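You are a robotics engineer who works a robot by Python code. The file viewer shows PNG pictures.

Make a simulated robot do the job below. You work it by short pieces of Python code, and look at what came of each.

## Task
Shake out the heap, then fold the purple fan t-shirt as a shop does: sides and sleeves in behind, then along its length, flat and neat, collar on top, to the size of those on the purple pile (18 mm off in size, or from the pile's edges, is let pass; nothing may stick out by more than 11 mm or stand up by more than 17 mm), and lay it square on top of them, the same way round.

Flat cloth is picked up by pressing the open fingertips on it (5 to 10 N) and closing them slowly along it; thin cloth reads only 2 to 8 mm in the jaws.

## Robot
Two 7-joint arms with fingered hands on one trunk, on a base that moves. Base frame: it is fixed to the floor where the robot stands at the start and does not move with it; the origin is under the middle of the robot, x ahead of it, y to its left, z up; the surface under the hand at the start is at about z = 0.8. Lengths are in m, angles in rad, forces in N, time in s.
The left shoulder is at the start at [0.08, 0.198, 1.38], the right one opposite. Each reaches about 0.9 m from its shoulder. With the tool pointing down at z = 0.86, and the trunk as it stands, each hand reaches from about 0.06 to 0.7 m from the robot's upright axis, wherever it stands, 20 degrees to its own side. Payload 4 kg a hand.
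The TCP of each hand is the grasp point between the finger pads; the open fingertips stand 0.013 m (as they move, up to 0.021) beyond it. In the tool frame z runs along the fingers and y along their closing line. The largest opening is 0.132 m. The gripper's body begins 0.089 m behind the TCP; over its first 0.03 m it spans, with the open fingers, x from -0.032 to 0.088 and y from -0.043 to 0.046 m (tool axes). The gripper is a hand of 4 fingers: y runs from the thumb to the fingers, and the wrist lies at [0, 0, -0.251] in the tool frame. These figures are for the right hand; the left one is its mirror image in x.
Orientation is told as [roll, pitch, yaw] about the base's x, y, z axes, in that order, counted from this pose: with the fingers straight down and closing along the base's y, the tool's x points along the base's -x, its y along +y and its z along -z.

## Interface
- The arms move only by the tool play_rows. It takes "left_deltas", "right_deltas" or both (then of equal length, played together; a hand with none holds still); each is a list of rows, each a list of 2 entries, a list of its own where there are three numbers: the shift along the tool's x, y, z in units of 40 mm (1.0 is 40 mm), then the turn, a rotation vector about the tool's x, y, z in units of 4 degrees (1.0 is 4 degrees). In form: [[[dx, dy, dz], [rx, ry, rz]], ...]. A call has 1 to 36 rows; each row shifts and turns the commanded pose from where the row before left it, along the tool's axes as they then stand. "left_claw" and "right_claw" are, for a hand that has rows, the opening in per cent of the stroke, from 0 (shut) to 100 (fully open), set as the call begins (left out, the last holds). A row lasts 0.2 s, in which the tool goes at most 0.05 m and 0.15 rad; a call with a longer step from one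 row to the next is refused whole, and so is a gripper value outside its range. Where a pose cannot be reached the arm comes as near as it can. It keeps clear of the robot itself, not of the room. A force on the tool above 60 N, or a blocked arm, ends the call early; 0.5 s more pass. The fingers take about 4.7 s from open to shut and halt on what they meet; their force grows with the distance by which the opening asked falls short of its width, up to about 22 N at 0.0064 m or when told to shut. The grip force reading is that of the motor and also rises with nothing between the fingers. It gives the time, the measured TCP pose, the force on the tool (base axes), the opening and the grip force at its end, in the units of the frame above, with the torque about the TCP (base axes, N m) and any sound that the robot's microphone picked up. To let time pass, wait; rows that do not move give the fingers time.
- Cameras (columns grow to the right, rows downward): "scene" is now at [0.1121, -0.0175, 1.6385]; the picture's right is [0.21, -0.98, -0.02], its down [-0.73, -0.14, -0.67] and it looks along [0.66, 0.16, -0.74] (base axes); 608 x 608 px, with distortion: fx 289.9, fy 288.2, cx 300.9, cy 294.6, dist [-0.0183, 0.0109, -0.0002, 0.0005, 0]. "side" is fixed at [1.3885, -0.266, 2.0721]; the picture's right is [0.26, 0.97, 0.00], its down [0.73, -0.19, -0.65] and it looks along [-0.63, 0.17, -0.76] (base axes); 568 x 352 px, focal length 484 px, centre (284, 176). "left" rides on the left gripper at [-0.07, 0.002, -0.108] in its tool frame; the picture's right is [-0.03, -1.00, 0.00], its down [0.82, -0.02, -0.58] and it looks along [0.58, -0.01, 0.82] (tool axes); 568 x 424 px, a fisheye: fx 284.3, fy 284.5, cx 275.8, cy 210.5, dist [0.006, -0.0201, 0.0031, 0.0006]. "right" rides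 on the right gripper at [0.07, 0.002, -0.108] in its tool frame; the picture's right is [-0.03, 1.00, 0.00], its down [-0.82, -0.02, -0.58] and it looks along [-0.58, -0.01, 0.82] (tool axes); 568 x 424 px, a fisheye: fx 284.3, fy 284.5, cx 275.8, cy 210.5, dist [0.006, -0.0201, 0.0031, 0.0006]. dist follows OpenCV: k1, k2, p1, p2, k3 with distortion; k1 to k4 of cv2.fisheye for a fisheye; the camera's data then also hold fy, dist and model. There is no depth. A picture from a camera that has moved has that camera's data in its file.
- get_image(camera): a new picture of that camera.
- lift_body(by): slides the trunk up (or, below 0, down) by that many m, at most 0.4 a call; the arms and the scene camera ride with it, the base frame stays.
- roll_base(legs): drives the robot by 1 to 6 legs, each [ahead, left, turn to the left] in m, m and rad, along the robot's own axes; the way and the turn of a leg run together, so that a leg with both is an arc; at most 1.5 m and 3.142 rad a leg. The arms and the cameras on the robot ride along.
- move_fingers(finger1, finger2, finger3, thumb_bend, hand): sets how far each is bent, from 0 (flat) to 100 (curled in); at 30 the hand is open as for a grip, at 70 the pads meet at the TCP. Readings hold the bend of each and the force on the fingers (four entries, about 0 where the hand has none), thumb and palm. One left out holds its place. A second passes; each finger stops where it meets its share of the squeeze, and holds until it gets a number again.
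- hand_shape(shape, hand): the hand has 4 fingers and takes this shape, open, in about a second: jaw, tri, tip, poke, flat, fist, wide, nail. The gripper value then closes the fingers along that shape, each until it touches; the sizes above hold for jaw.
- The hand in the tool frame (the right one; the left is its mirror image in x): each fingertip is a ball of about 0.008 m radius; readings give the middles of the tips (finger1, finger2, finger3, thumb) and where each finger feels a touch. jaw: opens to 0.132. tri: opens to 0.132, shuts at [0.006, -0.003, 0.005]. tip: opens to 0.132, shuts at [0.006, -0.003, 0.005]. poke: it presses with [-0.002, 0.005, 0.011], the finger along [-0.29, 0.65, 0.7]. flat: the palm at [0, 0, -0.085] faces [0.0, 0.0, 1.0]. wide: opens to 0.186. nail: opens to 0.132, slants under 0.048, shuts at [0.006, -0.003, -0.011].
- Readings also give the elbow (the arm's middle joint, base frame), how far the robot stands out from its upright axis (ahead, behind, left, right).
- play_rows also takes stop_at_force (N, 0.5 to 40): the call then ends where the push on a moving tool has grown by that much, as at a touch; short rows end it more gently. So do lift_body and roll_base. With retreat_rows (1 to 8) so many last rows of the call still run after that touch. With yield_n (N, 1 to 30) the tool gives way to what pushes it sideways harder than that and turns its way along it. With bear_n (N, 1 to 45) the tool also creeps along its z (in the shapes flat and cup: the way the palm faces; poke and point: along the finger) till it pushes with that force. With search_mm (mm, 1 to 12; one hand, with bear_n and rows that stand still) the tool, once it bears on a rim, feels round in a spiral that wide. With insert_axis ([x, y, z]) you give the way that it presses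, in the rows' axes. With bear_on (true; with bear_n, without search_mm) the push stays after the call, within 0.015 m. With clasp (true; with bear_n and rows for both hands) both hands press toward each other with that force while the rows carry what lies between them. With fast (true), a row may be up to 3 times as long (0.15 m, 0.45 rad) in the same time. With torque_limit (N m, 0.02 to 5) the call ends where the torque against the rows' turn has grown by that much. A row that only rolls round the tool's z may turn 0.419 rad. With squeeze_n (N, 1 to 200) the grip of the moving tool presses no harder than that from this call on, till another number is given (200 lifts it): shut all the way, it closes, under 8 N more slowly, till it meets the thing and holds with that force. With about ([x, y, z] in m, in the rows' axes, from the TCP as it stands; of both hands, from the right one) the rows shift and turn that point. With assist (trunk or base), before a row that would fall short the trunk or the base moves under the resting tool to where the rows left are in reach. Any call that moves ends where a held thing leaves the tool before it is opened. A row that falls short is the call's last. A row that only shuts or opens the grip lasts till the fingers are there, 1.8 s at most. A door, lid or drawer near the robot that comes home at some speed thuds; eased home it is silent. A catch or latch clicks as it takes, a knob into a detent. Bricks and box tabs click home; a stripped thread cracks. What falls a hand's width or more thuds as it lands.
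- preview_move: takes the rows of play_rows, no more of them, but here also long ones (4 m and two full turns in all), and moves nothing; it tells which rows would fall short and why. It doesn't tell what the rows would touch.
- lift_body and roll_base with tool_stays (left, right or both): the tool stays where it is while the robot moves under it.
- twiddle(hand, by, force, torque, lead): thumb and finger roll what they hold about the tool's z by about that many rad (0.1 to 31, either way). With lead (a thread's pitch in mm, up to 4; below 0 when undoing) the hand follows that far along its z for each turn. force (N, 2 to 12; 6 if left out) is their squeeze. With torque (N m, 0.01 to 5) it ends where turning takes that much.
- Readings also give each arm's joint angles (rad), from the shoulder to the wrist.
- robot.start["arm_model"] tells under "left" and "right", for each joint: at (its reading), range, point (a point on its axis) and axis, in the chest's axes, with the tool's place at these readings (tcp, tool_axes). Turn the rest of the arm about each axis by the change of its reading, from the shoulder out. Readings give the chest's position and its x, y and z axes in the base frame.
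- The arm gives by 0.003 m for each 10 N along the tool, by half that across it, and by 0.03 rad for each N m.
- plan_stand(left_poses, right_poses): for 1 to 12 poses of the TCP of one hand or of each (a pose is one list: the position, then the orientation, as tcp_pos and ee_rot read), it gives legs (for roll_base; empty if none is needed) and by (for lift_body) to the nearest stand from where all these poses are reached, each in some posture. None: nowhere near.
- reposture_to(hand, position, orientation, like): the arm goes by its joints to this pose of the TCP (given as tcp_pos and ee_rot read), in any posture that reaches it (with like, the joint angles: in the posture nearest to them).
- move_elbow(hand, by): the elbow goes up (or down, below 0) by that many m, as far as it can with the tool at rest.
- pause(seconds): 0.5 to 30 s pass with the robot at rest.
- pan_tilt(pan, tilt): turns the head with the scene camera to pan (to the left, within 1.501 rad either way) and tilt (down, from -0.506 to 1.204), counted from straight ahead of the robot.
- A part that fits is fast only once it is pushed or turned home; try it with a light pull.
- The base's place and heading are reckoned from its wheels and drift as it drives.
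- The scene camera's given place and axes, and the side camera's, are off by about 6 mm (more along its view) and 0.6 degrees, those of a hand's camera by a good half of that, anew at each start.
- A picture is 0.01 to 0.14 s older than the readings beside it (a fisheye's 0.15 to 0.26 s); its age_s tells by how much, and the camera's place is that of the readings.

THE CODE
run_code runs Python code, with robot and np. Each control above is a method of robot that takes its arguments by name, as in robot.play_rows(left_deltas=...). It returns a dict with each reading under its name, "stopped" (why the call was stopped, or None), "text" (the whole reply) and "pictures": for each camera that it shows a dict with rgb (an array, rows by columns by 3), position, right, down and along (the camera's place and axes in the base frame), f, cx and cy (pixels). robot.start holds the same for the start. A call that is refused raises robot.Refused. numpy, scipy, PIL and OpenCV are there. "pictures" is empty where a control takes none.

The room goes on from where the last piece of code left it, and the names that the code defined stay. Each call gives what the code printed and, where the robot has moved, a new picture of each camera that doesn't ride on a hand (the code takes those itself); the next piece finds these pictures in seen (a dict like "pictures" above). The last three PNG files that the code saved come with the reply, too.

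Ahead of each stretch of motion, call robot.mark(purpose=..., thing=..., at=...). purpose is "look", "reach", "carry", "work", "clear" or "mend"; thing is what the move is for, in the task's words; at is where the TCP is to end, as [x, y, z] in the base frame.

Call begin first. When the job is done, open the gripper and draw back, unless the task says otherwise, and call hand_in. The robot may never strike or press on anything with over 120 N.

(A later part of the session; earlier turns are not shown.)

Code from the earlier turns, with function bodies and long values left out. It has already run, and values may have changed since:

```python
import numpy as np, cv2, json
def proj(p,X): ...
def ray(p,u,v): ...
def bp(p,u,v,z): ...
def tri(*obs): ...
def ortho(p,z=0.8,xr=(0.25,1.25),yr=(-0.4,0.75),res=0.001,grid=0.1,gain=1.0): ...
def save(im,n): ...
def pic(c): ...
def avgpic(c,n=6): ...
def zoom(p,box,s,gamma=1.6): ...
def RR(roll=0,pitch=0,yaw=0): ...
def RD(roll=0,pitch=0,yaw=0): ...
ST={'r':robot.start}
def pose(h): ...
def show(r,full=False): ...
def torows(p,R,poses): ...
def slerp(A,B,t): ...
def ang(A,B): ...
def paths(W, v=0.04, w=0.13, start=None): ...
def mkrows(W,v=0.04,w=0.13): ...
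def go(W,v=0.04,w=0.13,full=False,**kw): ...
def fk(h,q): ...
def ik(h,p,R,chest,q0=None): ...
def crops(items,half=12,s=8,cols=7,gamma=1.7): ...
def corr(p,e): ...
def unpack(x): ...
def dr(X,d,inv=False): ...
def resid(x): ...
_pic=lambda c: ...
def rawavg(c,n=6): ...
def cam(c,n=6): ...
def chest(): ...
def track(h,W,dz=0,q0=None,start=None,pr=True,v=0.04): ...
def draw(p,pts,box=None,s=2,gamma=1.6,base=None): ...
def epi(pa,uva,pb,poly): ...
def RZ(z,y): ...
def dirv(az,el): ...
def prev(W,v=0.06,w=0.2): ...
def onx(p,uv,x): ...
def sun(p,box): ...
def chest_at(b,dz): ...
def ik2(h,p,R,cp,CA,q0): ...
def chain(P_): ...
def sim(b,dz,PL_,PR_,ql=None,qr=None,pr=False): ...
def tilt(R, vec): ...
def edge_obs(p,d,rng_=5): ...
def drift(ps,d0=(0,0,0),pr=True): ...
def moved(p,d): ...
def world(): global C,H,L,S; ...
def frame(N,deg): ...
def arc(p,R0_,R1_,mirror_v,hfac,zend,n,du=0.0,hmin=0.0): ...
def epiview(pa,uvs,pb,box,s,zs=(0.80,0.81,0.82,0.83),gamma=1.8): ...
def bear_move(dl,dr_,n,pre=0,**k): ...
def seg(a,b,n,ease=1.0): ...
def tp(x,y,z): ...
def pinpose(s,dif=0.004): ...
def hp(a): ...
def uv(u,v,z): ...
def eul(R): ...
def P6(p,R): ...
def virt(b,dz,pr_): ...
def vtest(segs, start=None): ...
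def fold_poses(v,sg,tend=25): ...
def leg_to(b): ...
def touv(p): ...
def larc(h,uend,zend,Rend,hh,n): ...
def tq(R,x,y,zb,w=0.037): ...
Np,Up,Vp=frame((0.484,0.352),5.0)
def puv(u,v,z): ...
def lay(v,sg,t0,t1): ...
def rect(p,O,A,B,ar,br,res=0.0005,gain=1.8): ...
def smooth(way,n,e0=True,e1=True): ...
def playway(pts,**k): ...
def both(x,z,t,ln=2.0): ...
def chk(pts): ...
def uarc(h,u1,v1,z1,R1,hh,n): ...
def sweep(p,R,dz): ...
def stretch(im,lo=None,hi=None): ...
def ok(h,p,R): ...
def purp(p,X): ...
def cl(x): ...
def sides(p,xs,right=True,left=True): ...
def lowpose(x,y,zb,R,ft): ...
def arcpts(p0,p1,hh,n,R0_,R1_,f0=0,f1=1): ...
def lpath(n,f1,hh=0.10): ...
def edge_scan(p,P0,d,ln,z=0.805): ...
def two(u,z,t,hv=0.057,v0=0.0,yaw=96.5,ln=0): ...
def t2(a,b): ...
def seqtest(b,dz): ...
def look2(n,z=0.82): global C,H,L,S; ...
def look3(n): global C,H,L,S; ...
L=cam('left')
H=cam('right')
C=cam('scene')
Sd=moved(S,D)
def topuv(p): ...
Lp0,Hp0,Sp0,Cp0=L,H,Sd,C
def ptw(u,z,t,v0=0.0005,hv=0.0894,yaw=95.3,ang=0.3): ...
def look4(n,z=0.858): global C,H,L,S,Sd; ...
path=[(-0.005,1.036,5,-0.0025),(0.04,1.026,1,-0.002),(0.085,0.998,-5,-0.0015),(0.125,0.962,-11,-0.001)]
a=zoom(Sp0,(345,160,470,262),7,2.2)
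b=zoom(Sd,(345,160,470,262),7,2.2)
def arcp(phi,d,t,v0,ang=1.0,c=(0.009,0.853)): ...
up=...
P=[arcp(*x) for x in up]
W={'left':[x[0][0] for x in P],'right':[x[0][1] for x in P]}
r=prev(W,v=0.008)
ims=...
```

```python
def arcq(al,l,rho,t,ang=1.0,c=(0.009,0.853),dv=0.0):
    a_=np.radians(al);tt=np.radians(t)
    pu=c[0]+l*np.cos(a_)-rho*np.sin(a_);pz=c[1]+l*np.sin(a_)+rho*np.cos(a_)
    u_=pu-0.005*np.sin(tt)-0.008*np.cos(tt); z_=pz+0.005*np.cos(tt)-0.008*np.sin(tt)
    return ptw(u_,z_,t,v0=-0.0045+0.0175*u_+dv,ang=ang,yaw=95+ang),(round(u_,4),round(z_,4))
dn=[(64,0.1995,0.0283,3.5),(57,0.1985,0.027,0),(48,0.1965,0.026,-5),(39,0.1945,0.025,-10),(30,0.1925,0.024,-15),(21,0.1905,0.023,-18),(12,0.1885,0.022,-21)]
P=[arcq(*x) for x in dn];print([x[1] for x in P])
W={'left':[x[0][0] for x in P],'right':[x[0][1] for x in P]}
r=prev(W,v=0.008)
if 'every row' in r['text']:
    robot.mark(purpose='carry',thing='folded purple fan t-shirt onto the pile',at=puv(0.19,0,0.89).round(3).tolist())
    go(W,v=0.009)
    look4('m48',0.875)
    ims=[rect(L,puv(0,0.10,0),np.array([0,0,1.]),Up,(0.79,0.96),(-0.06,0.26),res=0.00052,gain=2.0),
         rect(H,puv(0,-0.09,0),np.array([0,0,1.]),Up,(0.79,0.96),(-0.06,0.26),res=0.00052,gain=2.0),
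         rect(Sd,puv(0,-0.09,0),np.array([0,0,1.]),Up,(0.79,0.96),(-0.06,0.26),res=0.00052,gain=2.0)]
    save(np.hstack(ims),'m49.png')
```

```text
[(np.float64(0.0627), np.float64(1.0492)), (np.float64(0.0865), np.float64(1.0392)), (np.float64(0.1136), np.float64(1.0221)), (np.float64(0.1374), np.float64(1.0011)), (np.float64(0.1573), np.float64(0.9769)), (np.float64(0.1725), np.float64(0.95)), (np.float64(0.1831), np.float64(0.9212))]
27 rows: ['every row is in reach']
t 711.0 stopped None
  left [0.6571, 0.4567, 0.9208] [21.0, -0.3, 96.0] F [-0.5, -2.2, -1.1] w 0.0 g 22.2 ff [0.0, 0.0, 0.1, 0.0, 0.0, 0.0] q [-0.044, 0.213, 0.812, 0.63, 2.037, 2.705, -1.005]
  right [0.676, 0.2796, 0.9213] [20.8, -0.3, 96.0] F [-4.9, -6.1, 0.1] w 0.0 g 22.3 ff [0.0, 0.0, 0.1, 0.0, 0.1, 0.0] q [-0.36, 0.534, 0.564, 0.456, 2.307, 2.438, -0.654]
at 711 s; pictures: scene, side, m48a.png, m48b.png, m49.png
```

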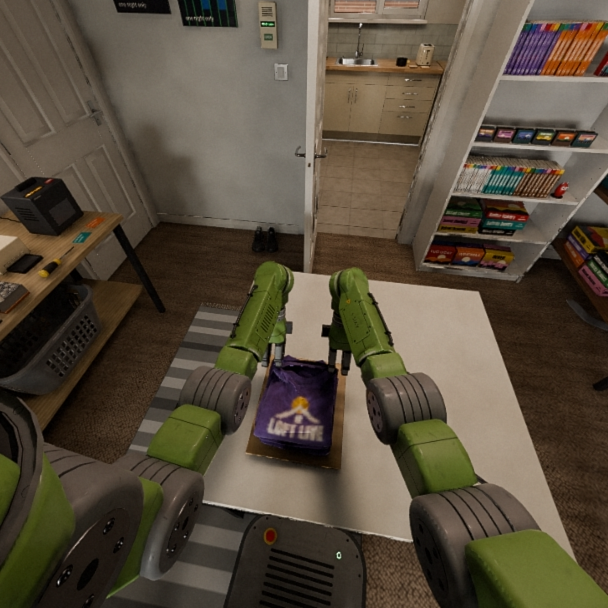

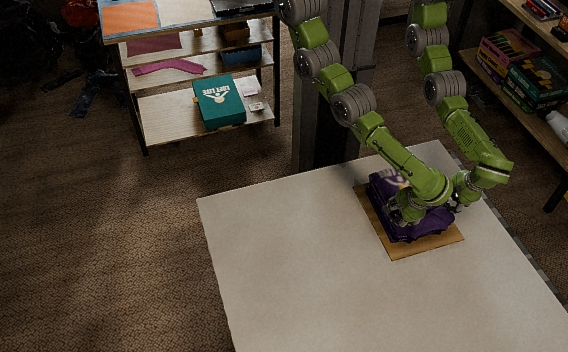

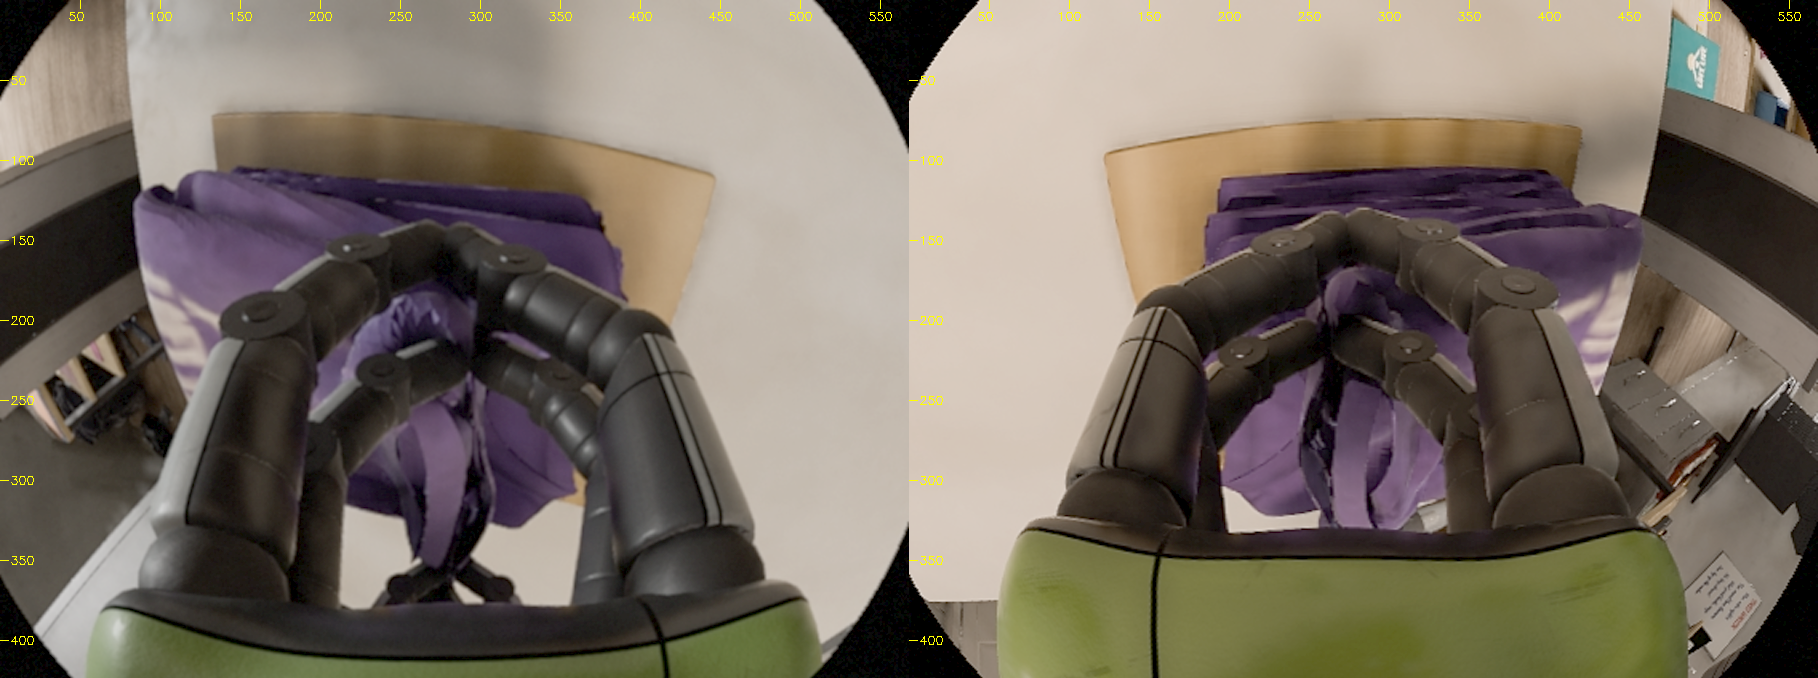

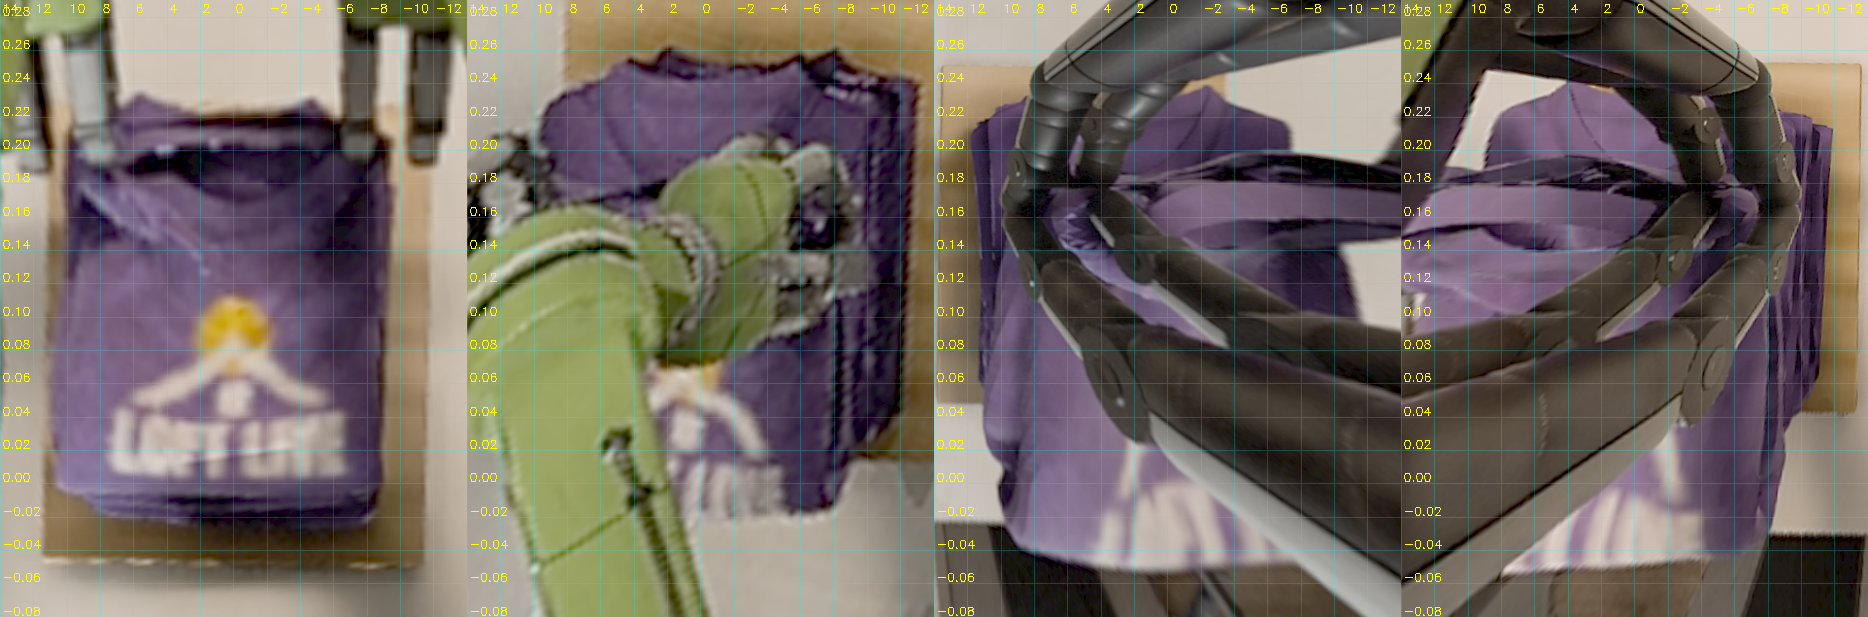

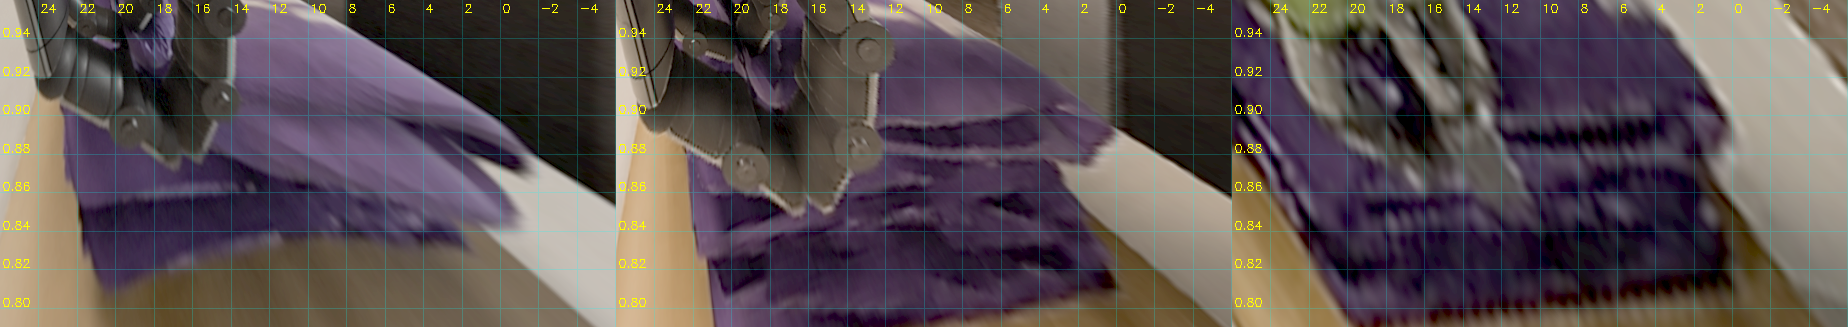

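```python
save(zoom(C,(240,345,355,475),8,2.3),'m50.png')
save(np.hstack([zoom(L,(80,90,400,360),2.9,2.2),zoom(H,(170,90,490,360),2.9,2.2)]),'m51.png')
save(zoom(Sd,(345,155,470,262),8,2.3),'m52.png')
for p in (C,Sd,L,H): print(topuv(p['position']),p['position'][2])
```

```text
(-0.2052106955996094, -0.038177403229830806) 1.6484856695784396
(0.8584850803652395, -0.6779017447264237) 2.072718957246256
(0.2156730980419642, 0.1588464741481615) 1.0214530454980235
(0.2254251294486623, -0.15969708828776086) 1.0322258997845015
at 711 s; pictures: m50.png, m51.png, m52.png
```

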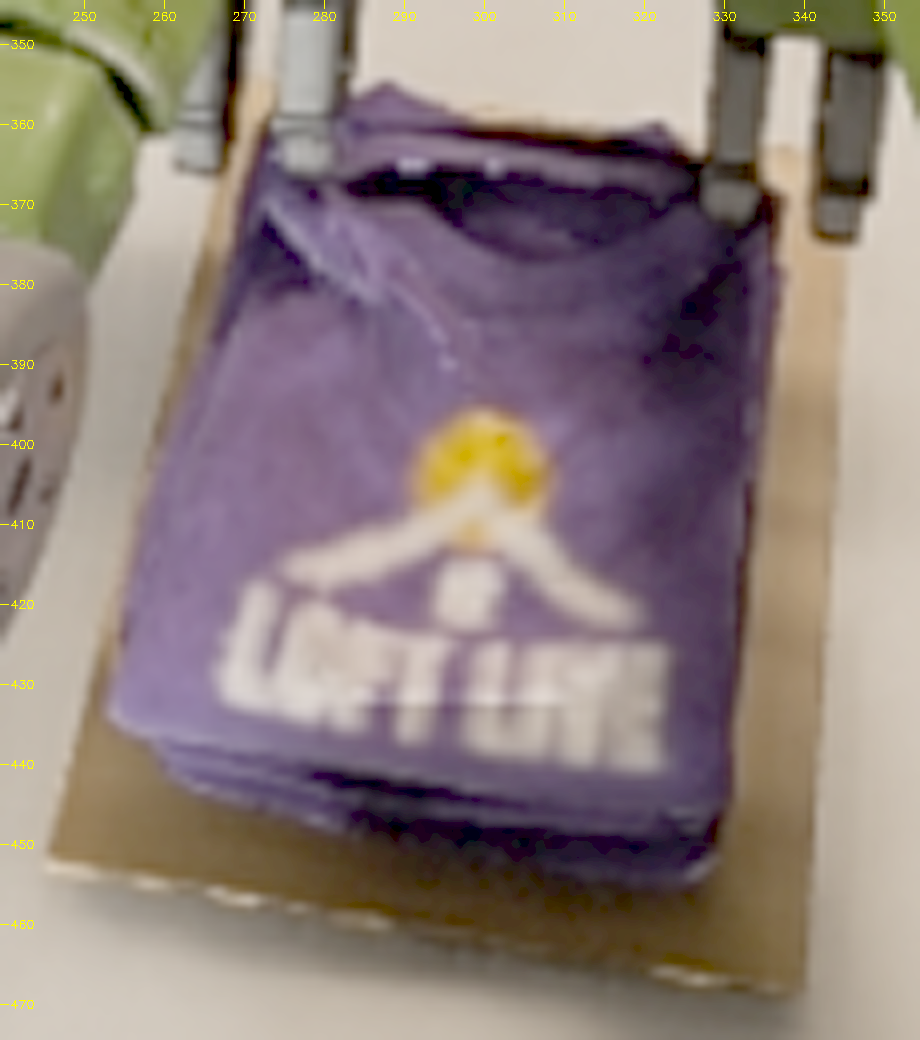

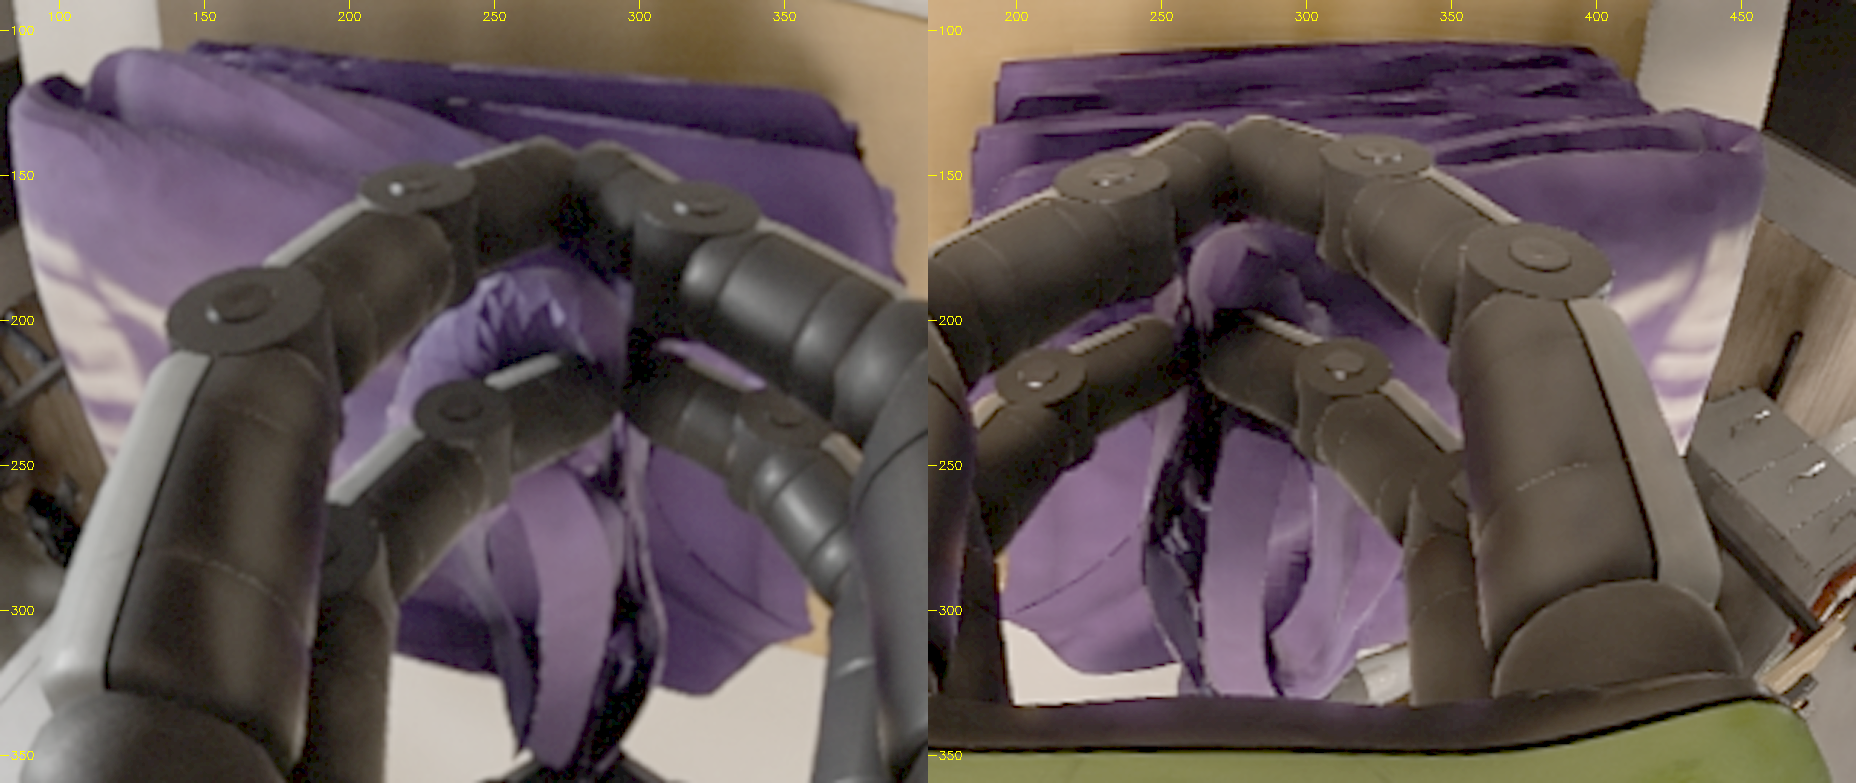

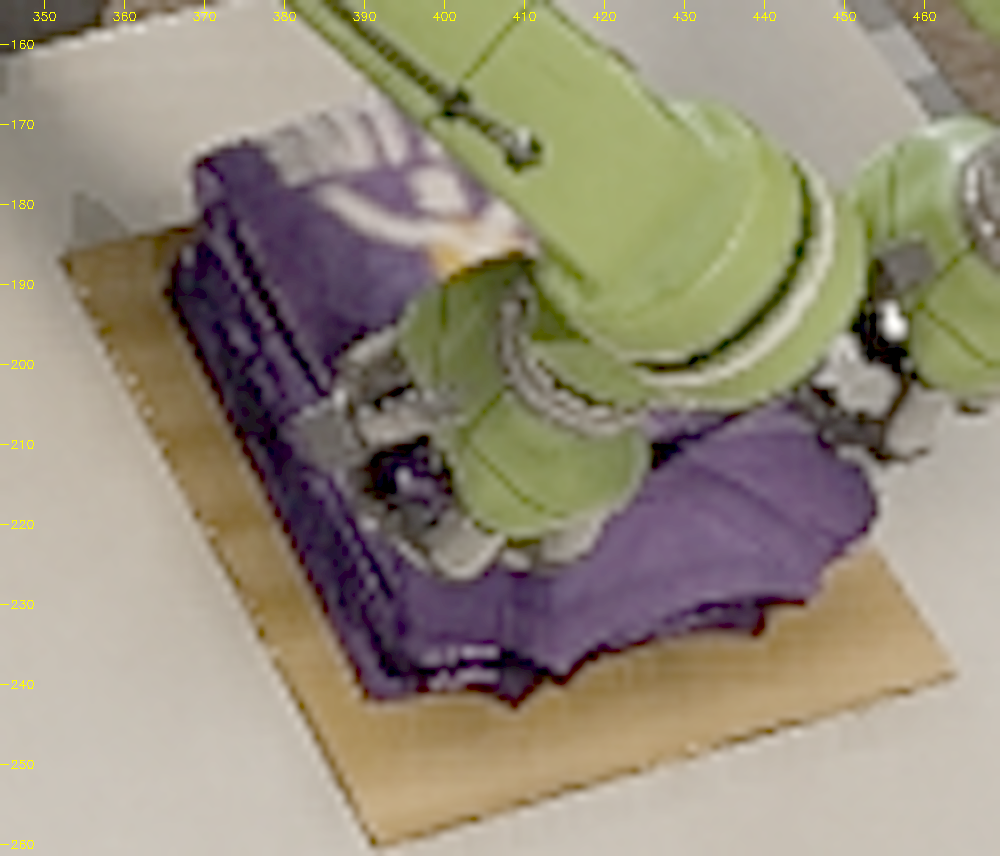

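```python
def tp(*o):
    X,e=tri(*o); return np.round(topuv(X),4),round(X[2],4),np.round(e,4)
print('left top corner',tp((L,85,124),(C,253.3,434)))
print('left lower corner',tp((L,116,109),(C,253.3,434)))
print('right corner',tp((H,457,137),(C,330,444),(Sd,369,175)))
print('right lower corner',tp((H,431,128),(C,330,444),(Sd,370,179)))
print('pile top neck L',tp((H,196,303),(C,287.5,355),(Sd,444.5,229.5)))
print('pile top neck R',tp((L,358,307),(C,322,360),(Sd,414,240)))
ims=[rect(C,puv(0,0,z),Up,Vp,(-0.04,0.27),(-0.13,0.13),res=0.00035,gain=2.3) for z in (0.885,0.85)]
save(np.hstack(ims),'m53.png')
```

```text
left top corner (array([-0.0056,  0.1009]), np.float64(0.8913), array([0.0014, 0.0014]))
left lower corner (array([0.0028, 0.1055]), np.float64(0.8607), array([0.0025, 0.0025]))
right corner (array([-0.0026, -0.0863]), np.float64(0.8915), array([0.0014, 0.0007, 0.0015]))
right lower corner (array([ 0.0032, -0.0846]), np.float64(0.8691), array([0.0035, 0.0025, 0.0046]))
pile top neck L (array([0.2424, 0.0576]), np.float64(0.858), array([0.0028, 0.0019, 0.0043]))
pile top neck R (array([ 0.2426, -0.0492]), np.float64(0.853), array([0.0025, 0.0018, 0.0022]))
at 711 s; pictures: m53.png
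```

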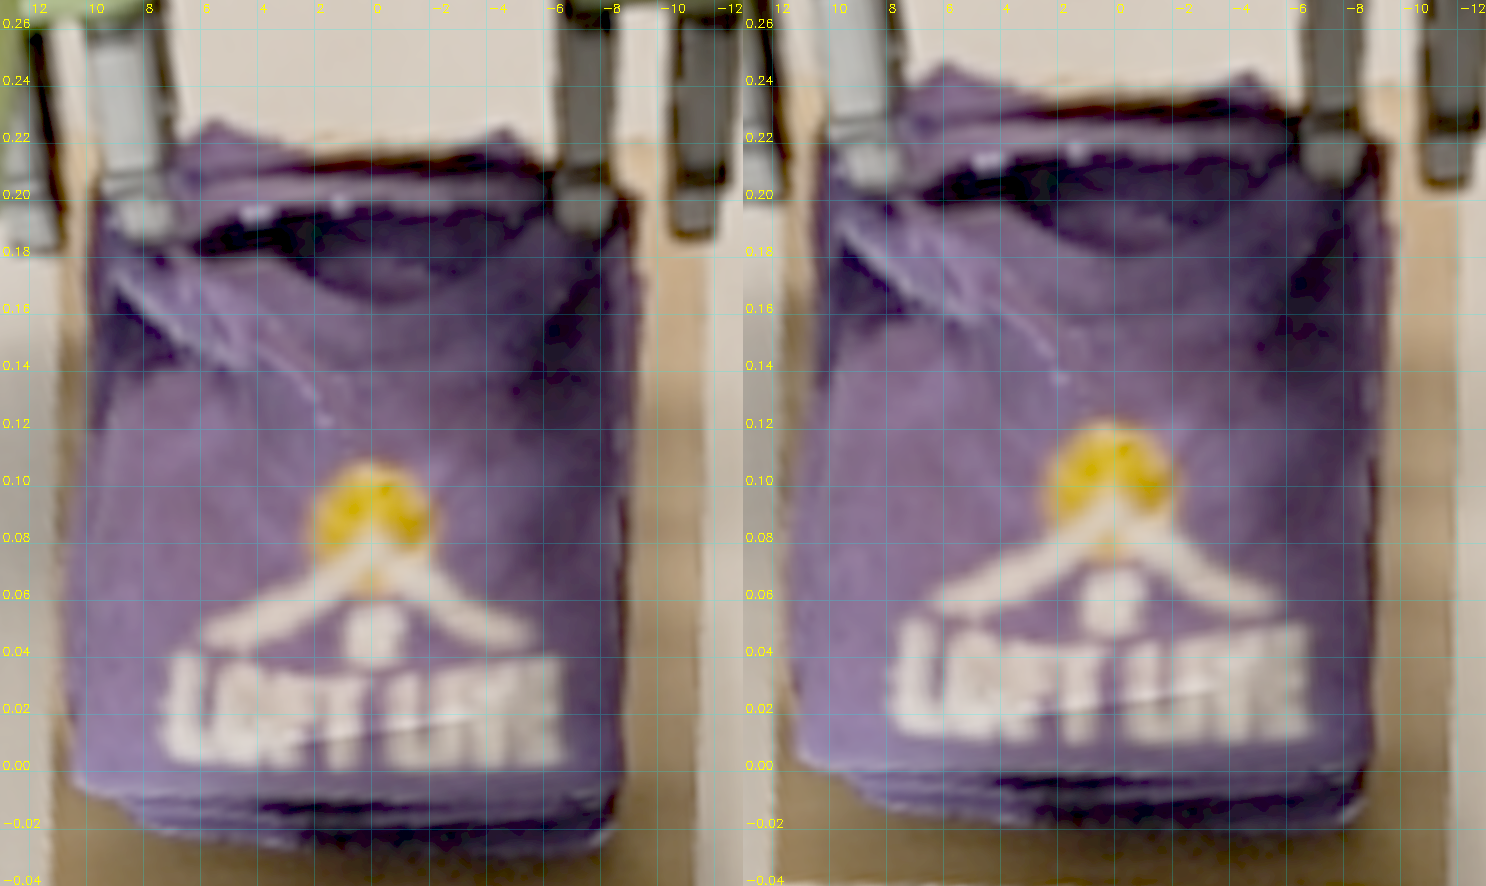

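```python
e1=ptw(0.1865,0.903,-22,v0=-0.0003,ang=0.8,yaw=95.8);e2=ptw(0.188,0.8895,-22,v0=0.0005,ang=0.7,yaw=95.7)
W={'left':[e1[0],e2[0]],'right':[e1[1],e2[1]]}
r=prev(W,v=0.007)
print(ST['r']['left_fingertips'],ST['r']['right_fingertips'])
e3=ptw(0.206,0.888,-12,v0=0.0005,ang=0.7,yaw=95.7);e4=ptw(0.27,0.888,-8,v0=0.0005,ang=0.7,yaw=95.7)
r2=prev({'left':[e1[0],e2[0],e3[0],e4[0]],'right':[e1[1],e2[1],e3[1],e4[1]]},v=0.007)
if 'every row' in r['text']:
    go(W,v=0.007)
    look4('m54',0.88)
    save(np.hstack([zoom(L,(180,130,380,360),4.5,2.5),zoom(H,(190,130,390,360),4.5,2.5)]),'m55.png')
```

```text
5 rows: ['every row is in reach']
[[-0.0181, 0.0063, 0.0072], [0.0179, 0.0004, 0.0037], [0.0165, -0.0148, 0.0036], [-0.0176, -0.0034, 0.0054]] [[0.018, 0.0052, 0.0061], [-0.0183, 0.0024, 0.0053], [-0.0178, -0.0144, 0.0042], [0.0182, -0.0033, 0.0051]]
18 rows: ['every row is in reach']
t 712.7 stopped None
  left [0.6634, 0.4573, 0.8922] [21.5, 0.0, 96.0] F [-0.1, -3.2, 5.1] w 0.0 g 22.1 ff [0.0, 0.0, 0.0, 0.0, 0.1, 0.0] q [-0.038, 0.302, 0.66, 0.628, 2.155, 2.567, -0.897]
  right [0.6814, 0.2802, 0.8922] [21.7, -0.6, 95.7] F [-2.7, -7.4, 4.8] w 0.0 g 21.6 ff [0.0, 0.0, 0.0, 0.0, 0.1, 0.1] q [-0.353, 0.667, 0.346, 0.456, 2.405, 2.309, -0.574]
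at 714 s; pictures: scene, side, m54a.png, m54b.png, m55.png
```

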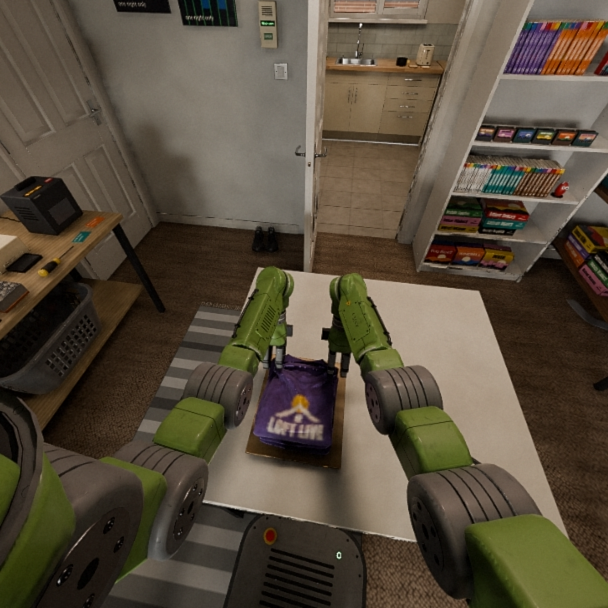

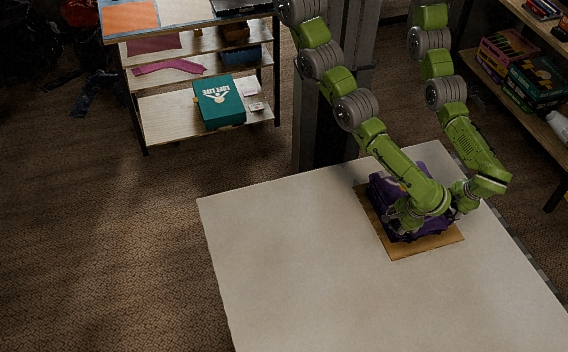

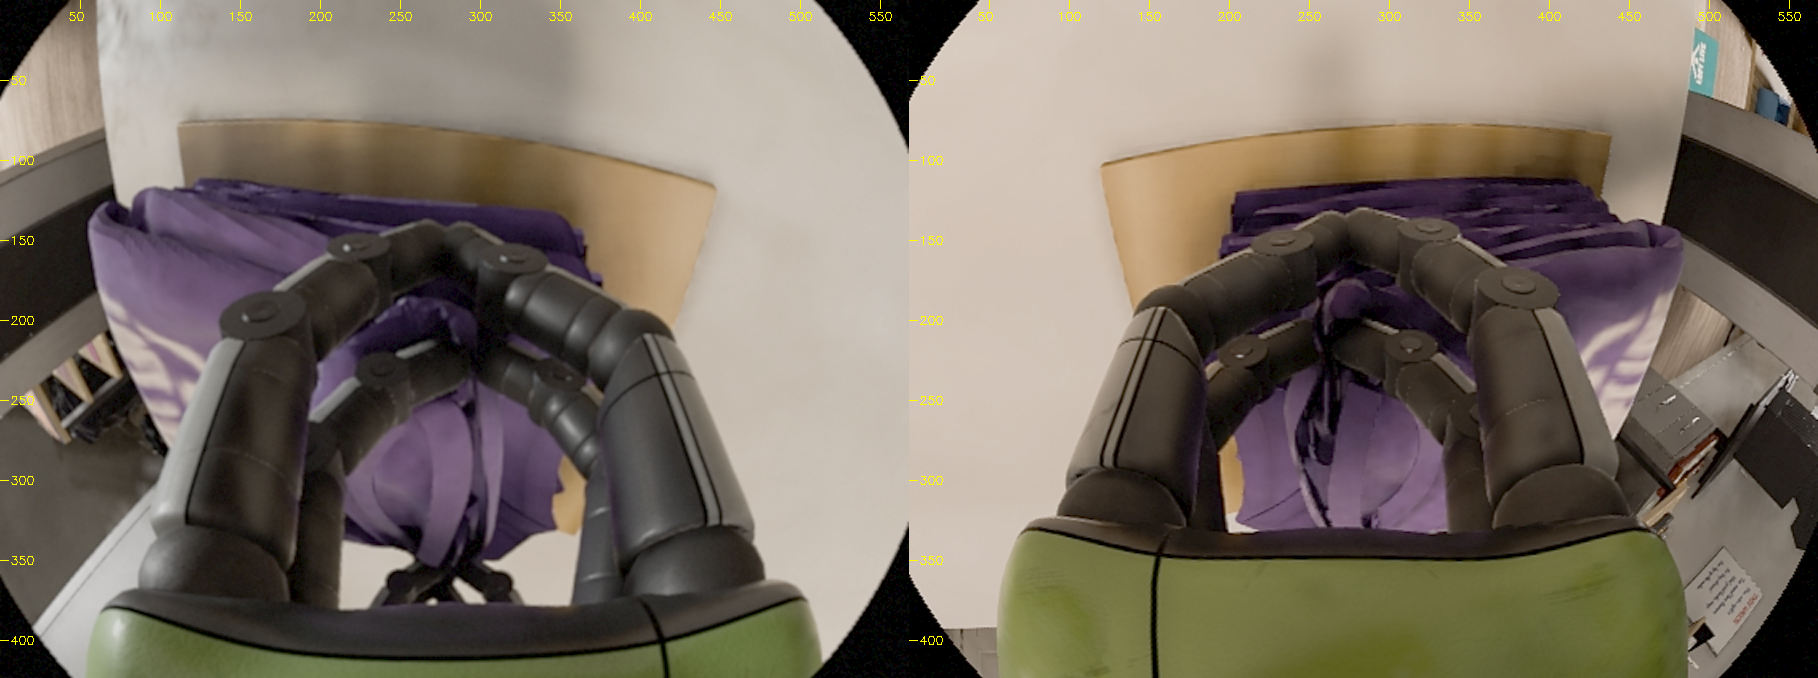

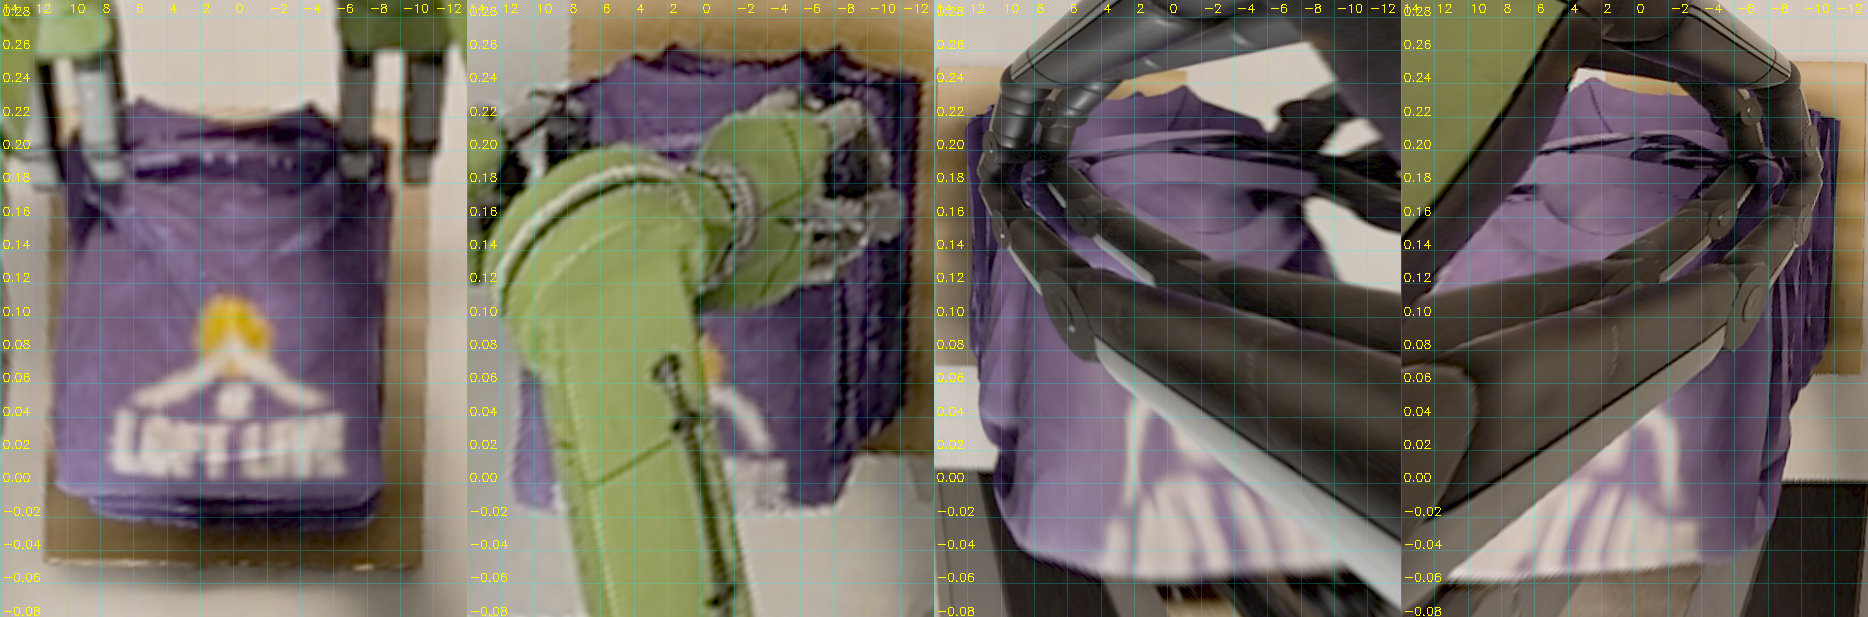

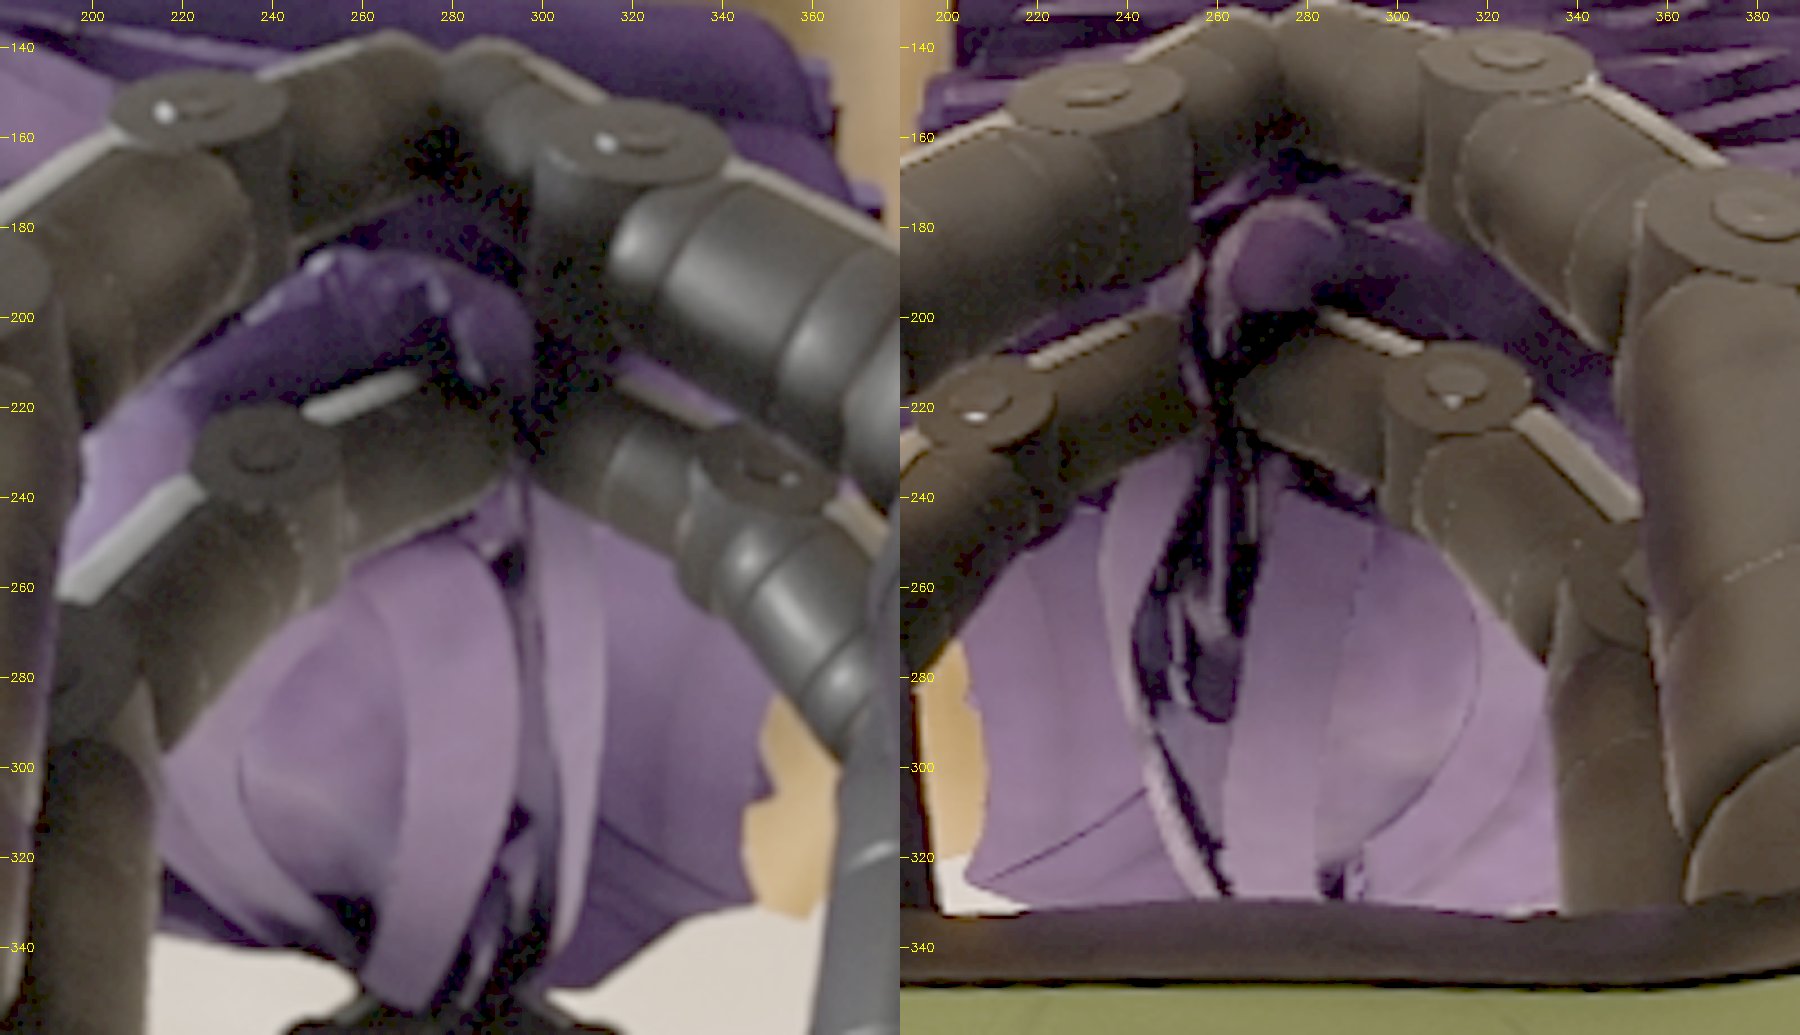

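```python
robot.mark(purpose='clear',thing='folded purple fan t-shirt',at=puv(0.206,0,0.897).round(3).tolist())
kw=dict(v0=0.0005,ang=0.7,yaw=95.7)
seq=[(0.1885,0.8985,-22),(0.189,0.8995,-21.5),(0.192,0.899,-20),(0.195,0.8985,-19),(0.198,0.898,-18),(0.201,0.8975,-17),(0.204,0.897,-16),(0.206,0.8965,-15)]
P=[ptw(*x,**kw) for x in seq]
rows={'left_deltas':torows(*pose('left'),[x[0] for x in P]),'right_deltas':torows(*pose('right'),[x[1] for x in P])}
r=robot.preview_move(**rows);print([l[:250] for l in r['text'].split('\n') if 'fingertips' not in l])
if 'every row' in r['text']:
    show(robot.play_rows(**rows,left_claw=20,right_claw=20))
    look4('m56',0.88)
    save(np.hstack([zoom(L,(180,130,380,360),4.5,2.5),zoom(H,(190,130,390,360),4.5,2.5)]),'m57.png')
```

```text
['every row is in reach']
t 716.5 stopped None
  left [0.6789, 0.4604, 0.8944] [15.3, -0.5, 95.7] F [-0.5, -4.2, 0.3] w 0.0265 g 0.1 ff [0.0, 0.0, 0.0, 0.0, 0.1, 0.0] q [-0.044, 0.248, 0.663, 0.749, 2.194, 2.487, -0.84]
  right [0.6972, 0.2807, 0.8948] [15.5, -0.1, 95.6] F [-3.6, -7.8, -1.2] w 0.027 g 0.2 ff [0.0, 0.1, 0.0, 0.1, 0.1, 0.0] q [-0.36, 0.569, 0.422, 0.56, 2.393, 2.274, -0.543]
at 717 s; pictures: scene, side, m56a.png, m56b.png, m57.png
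```

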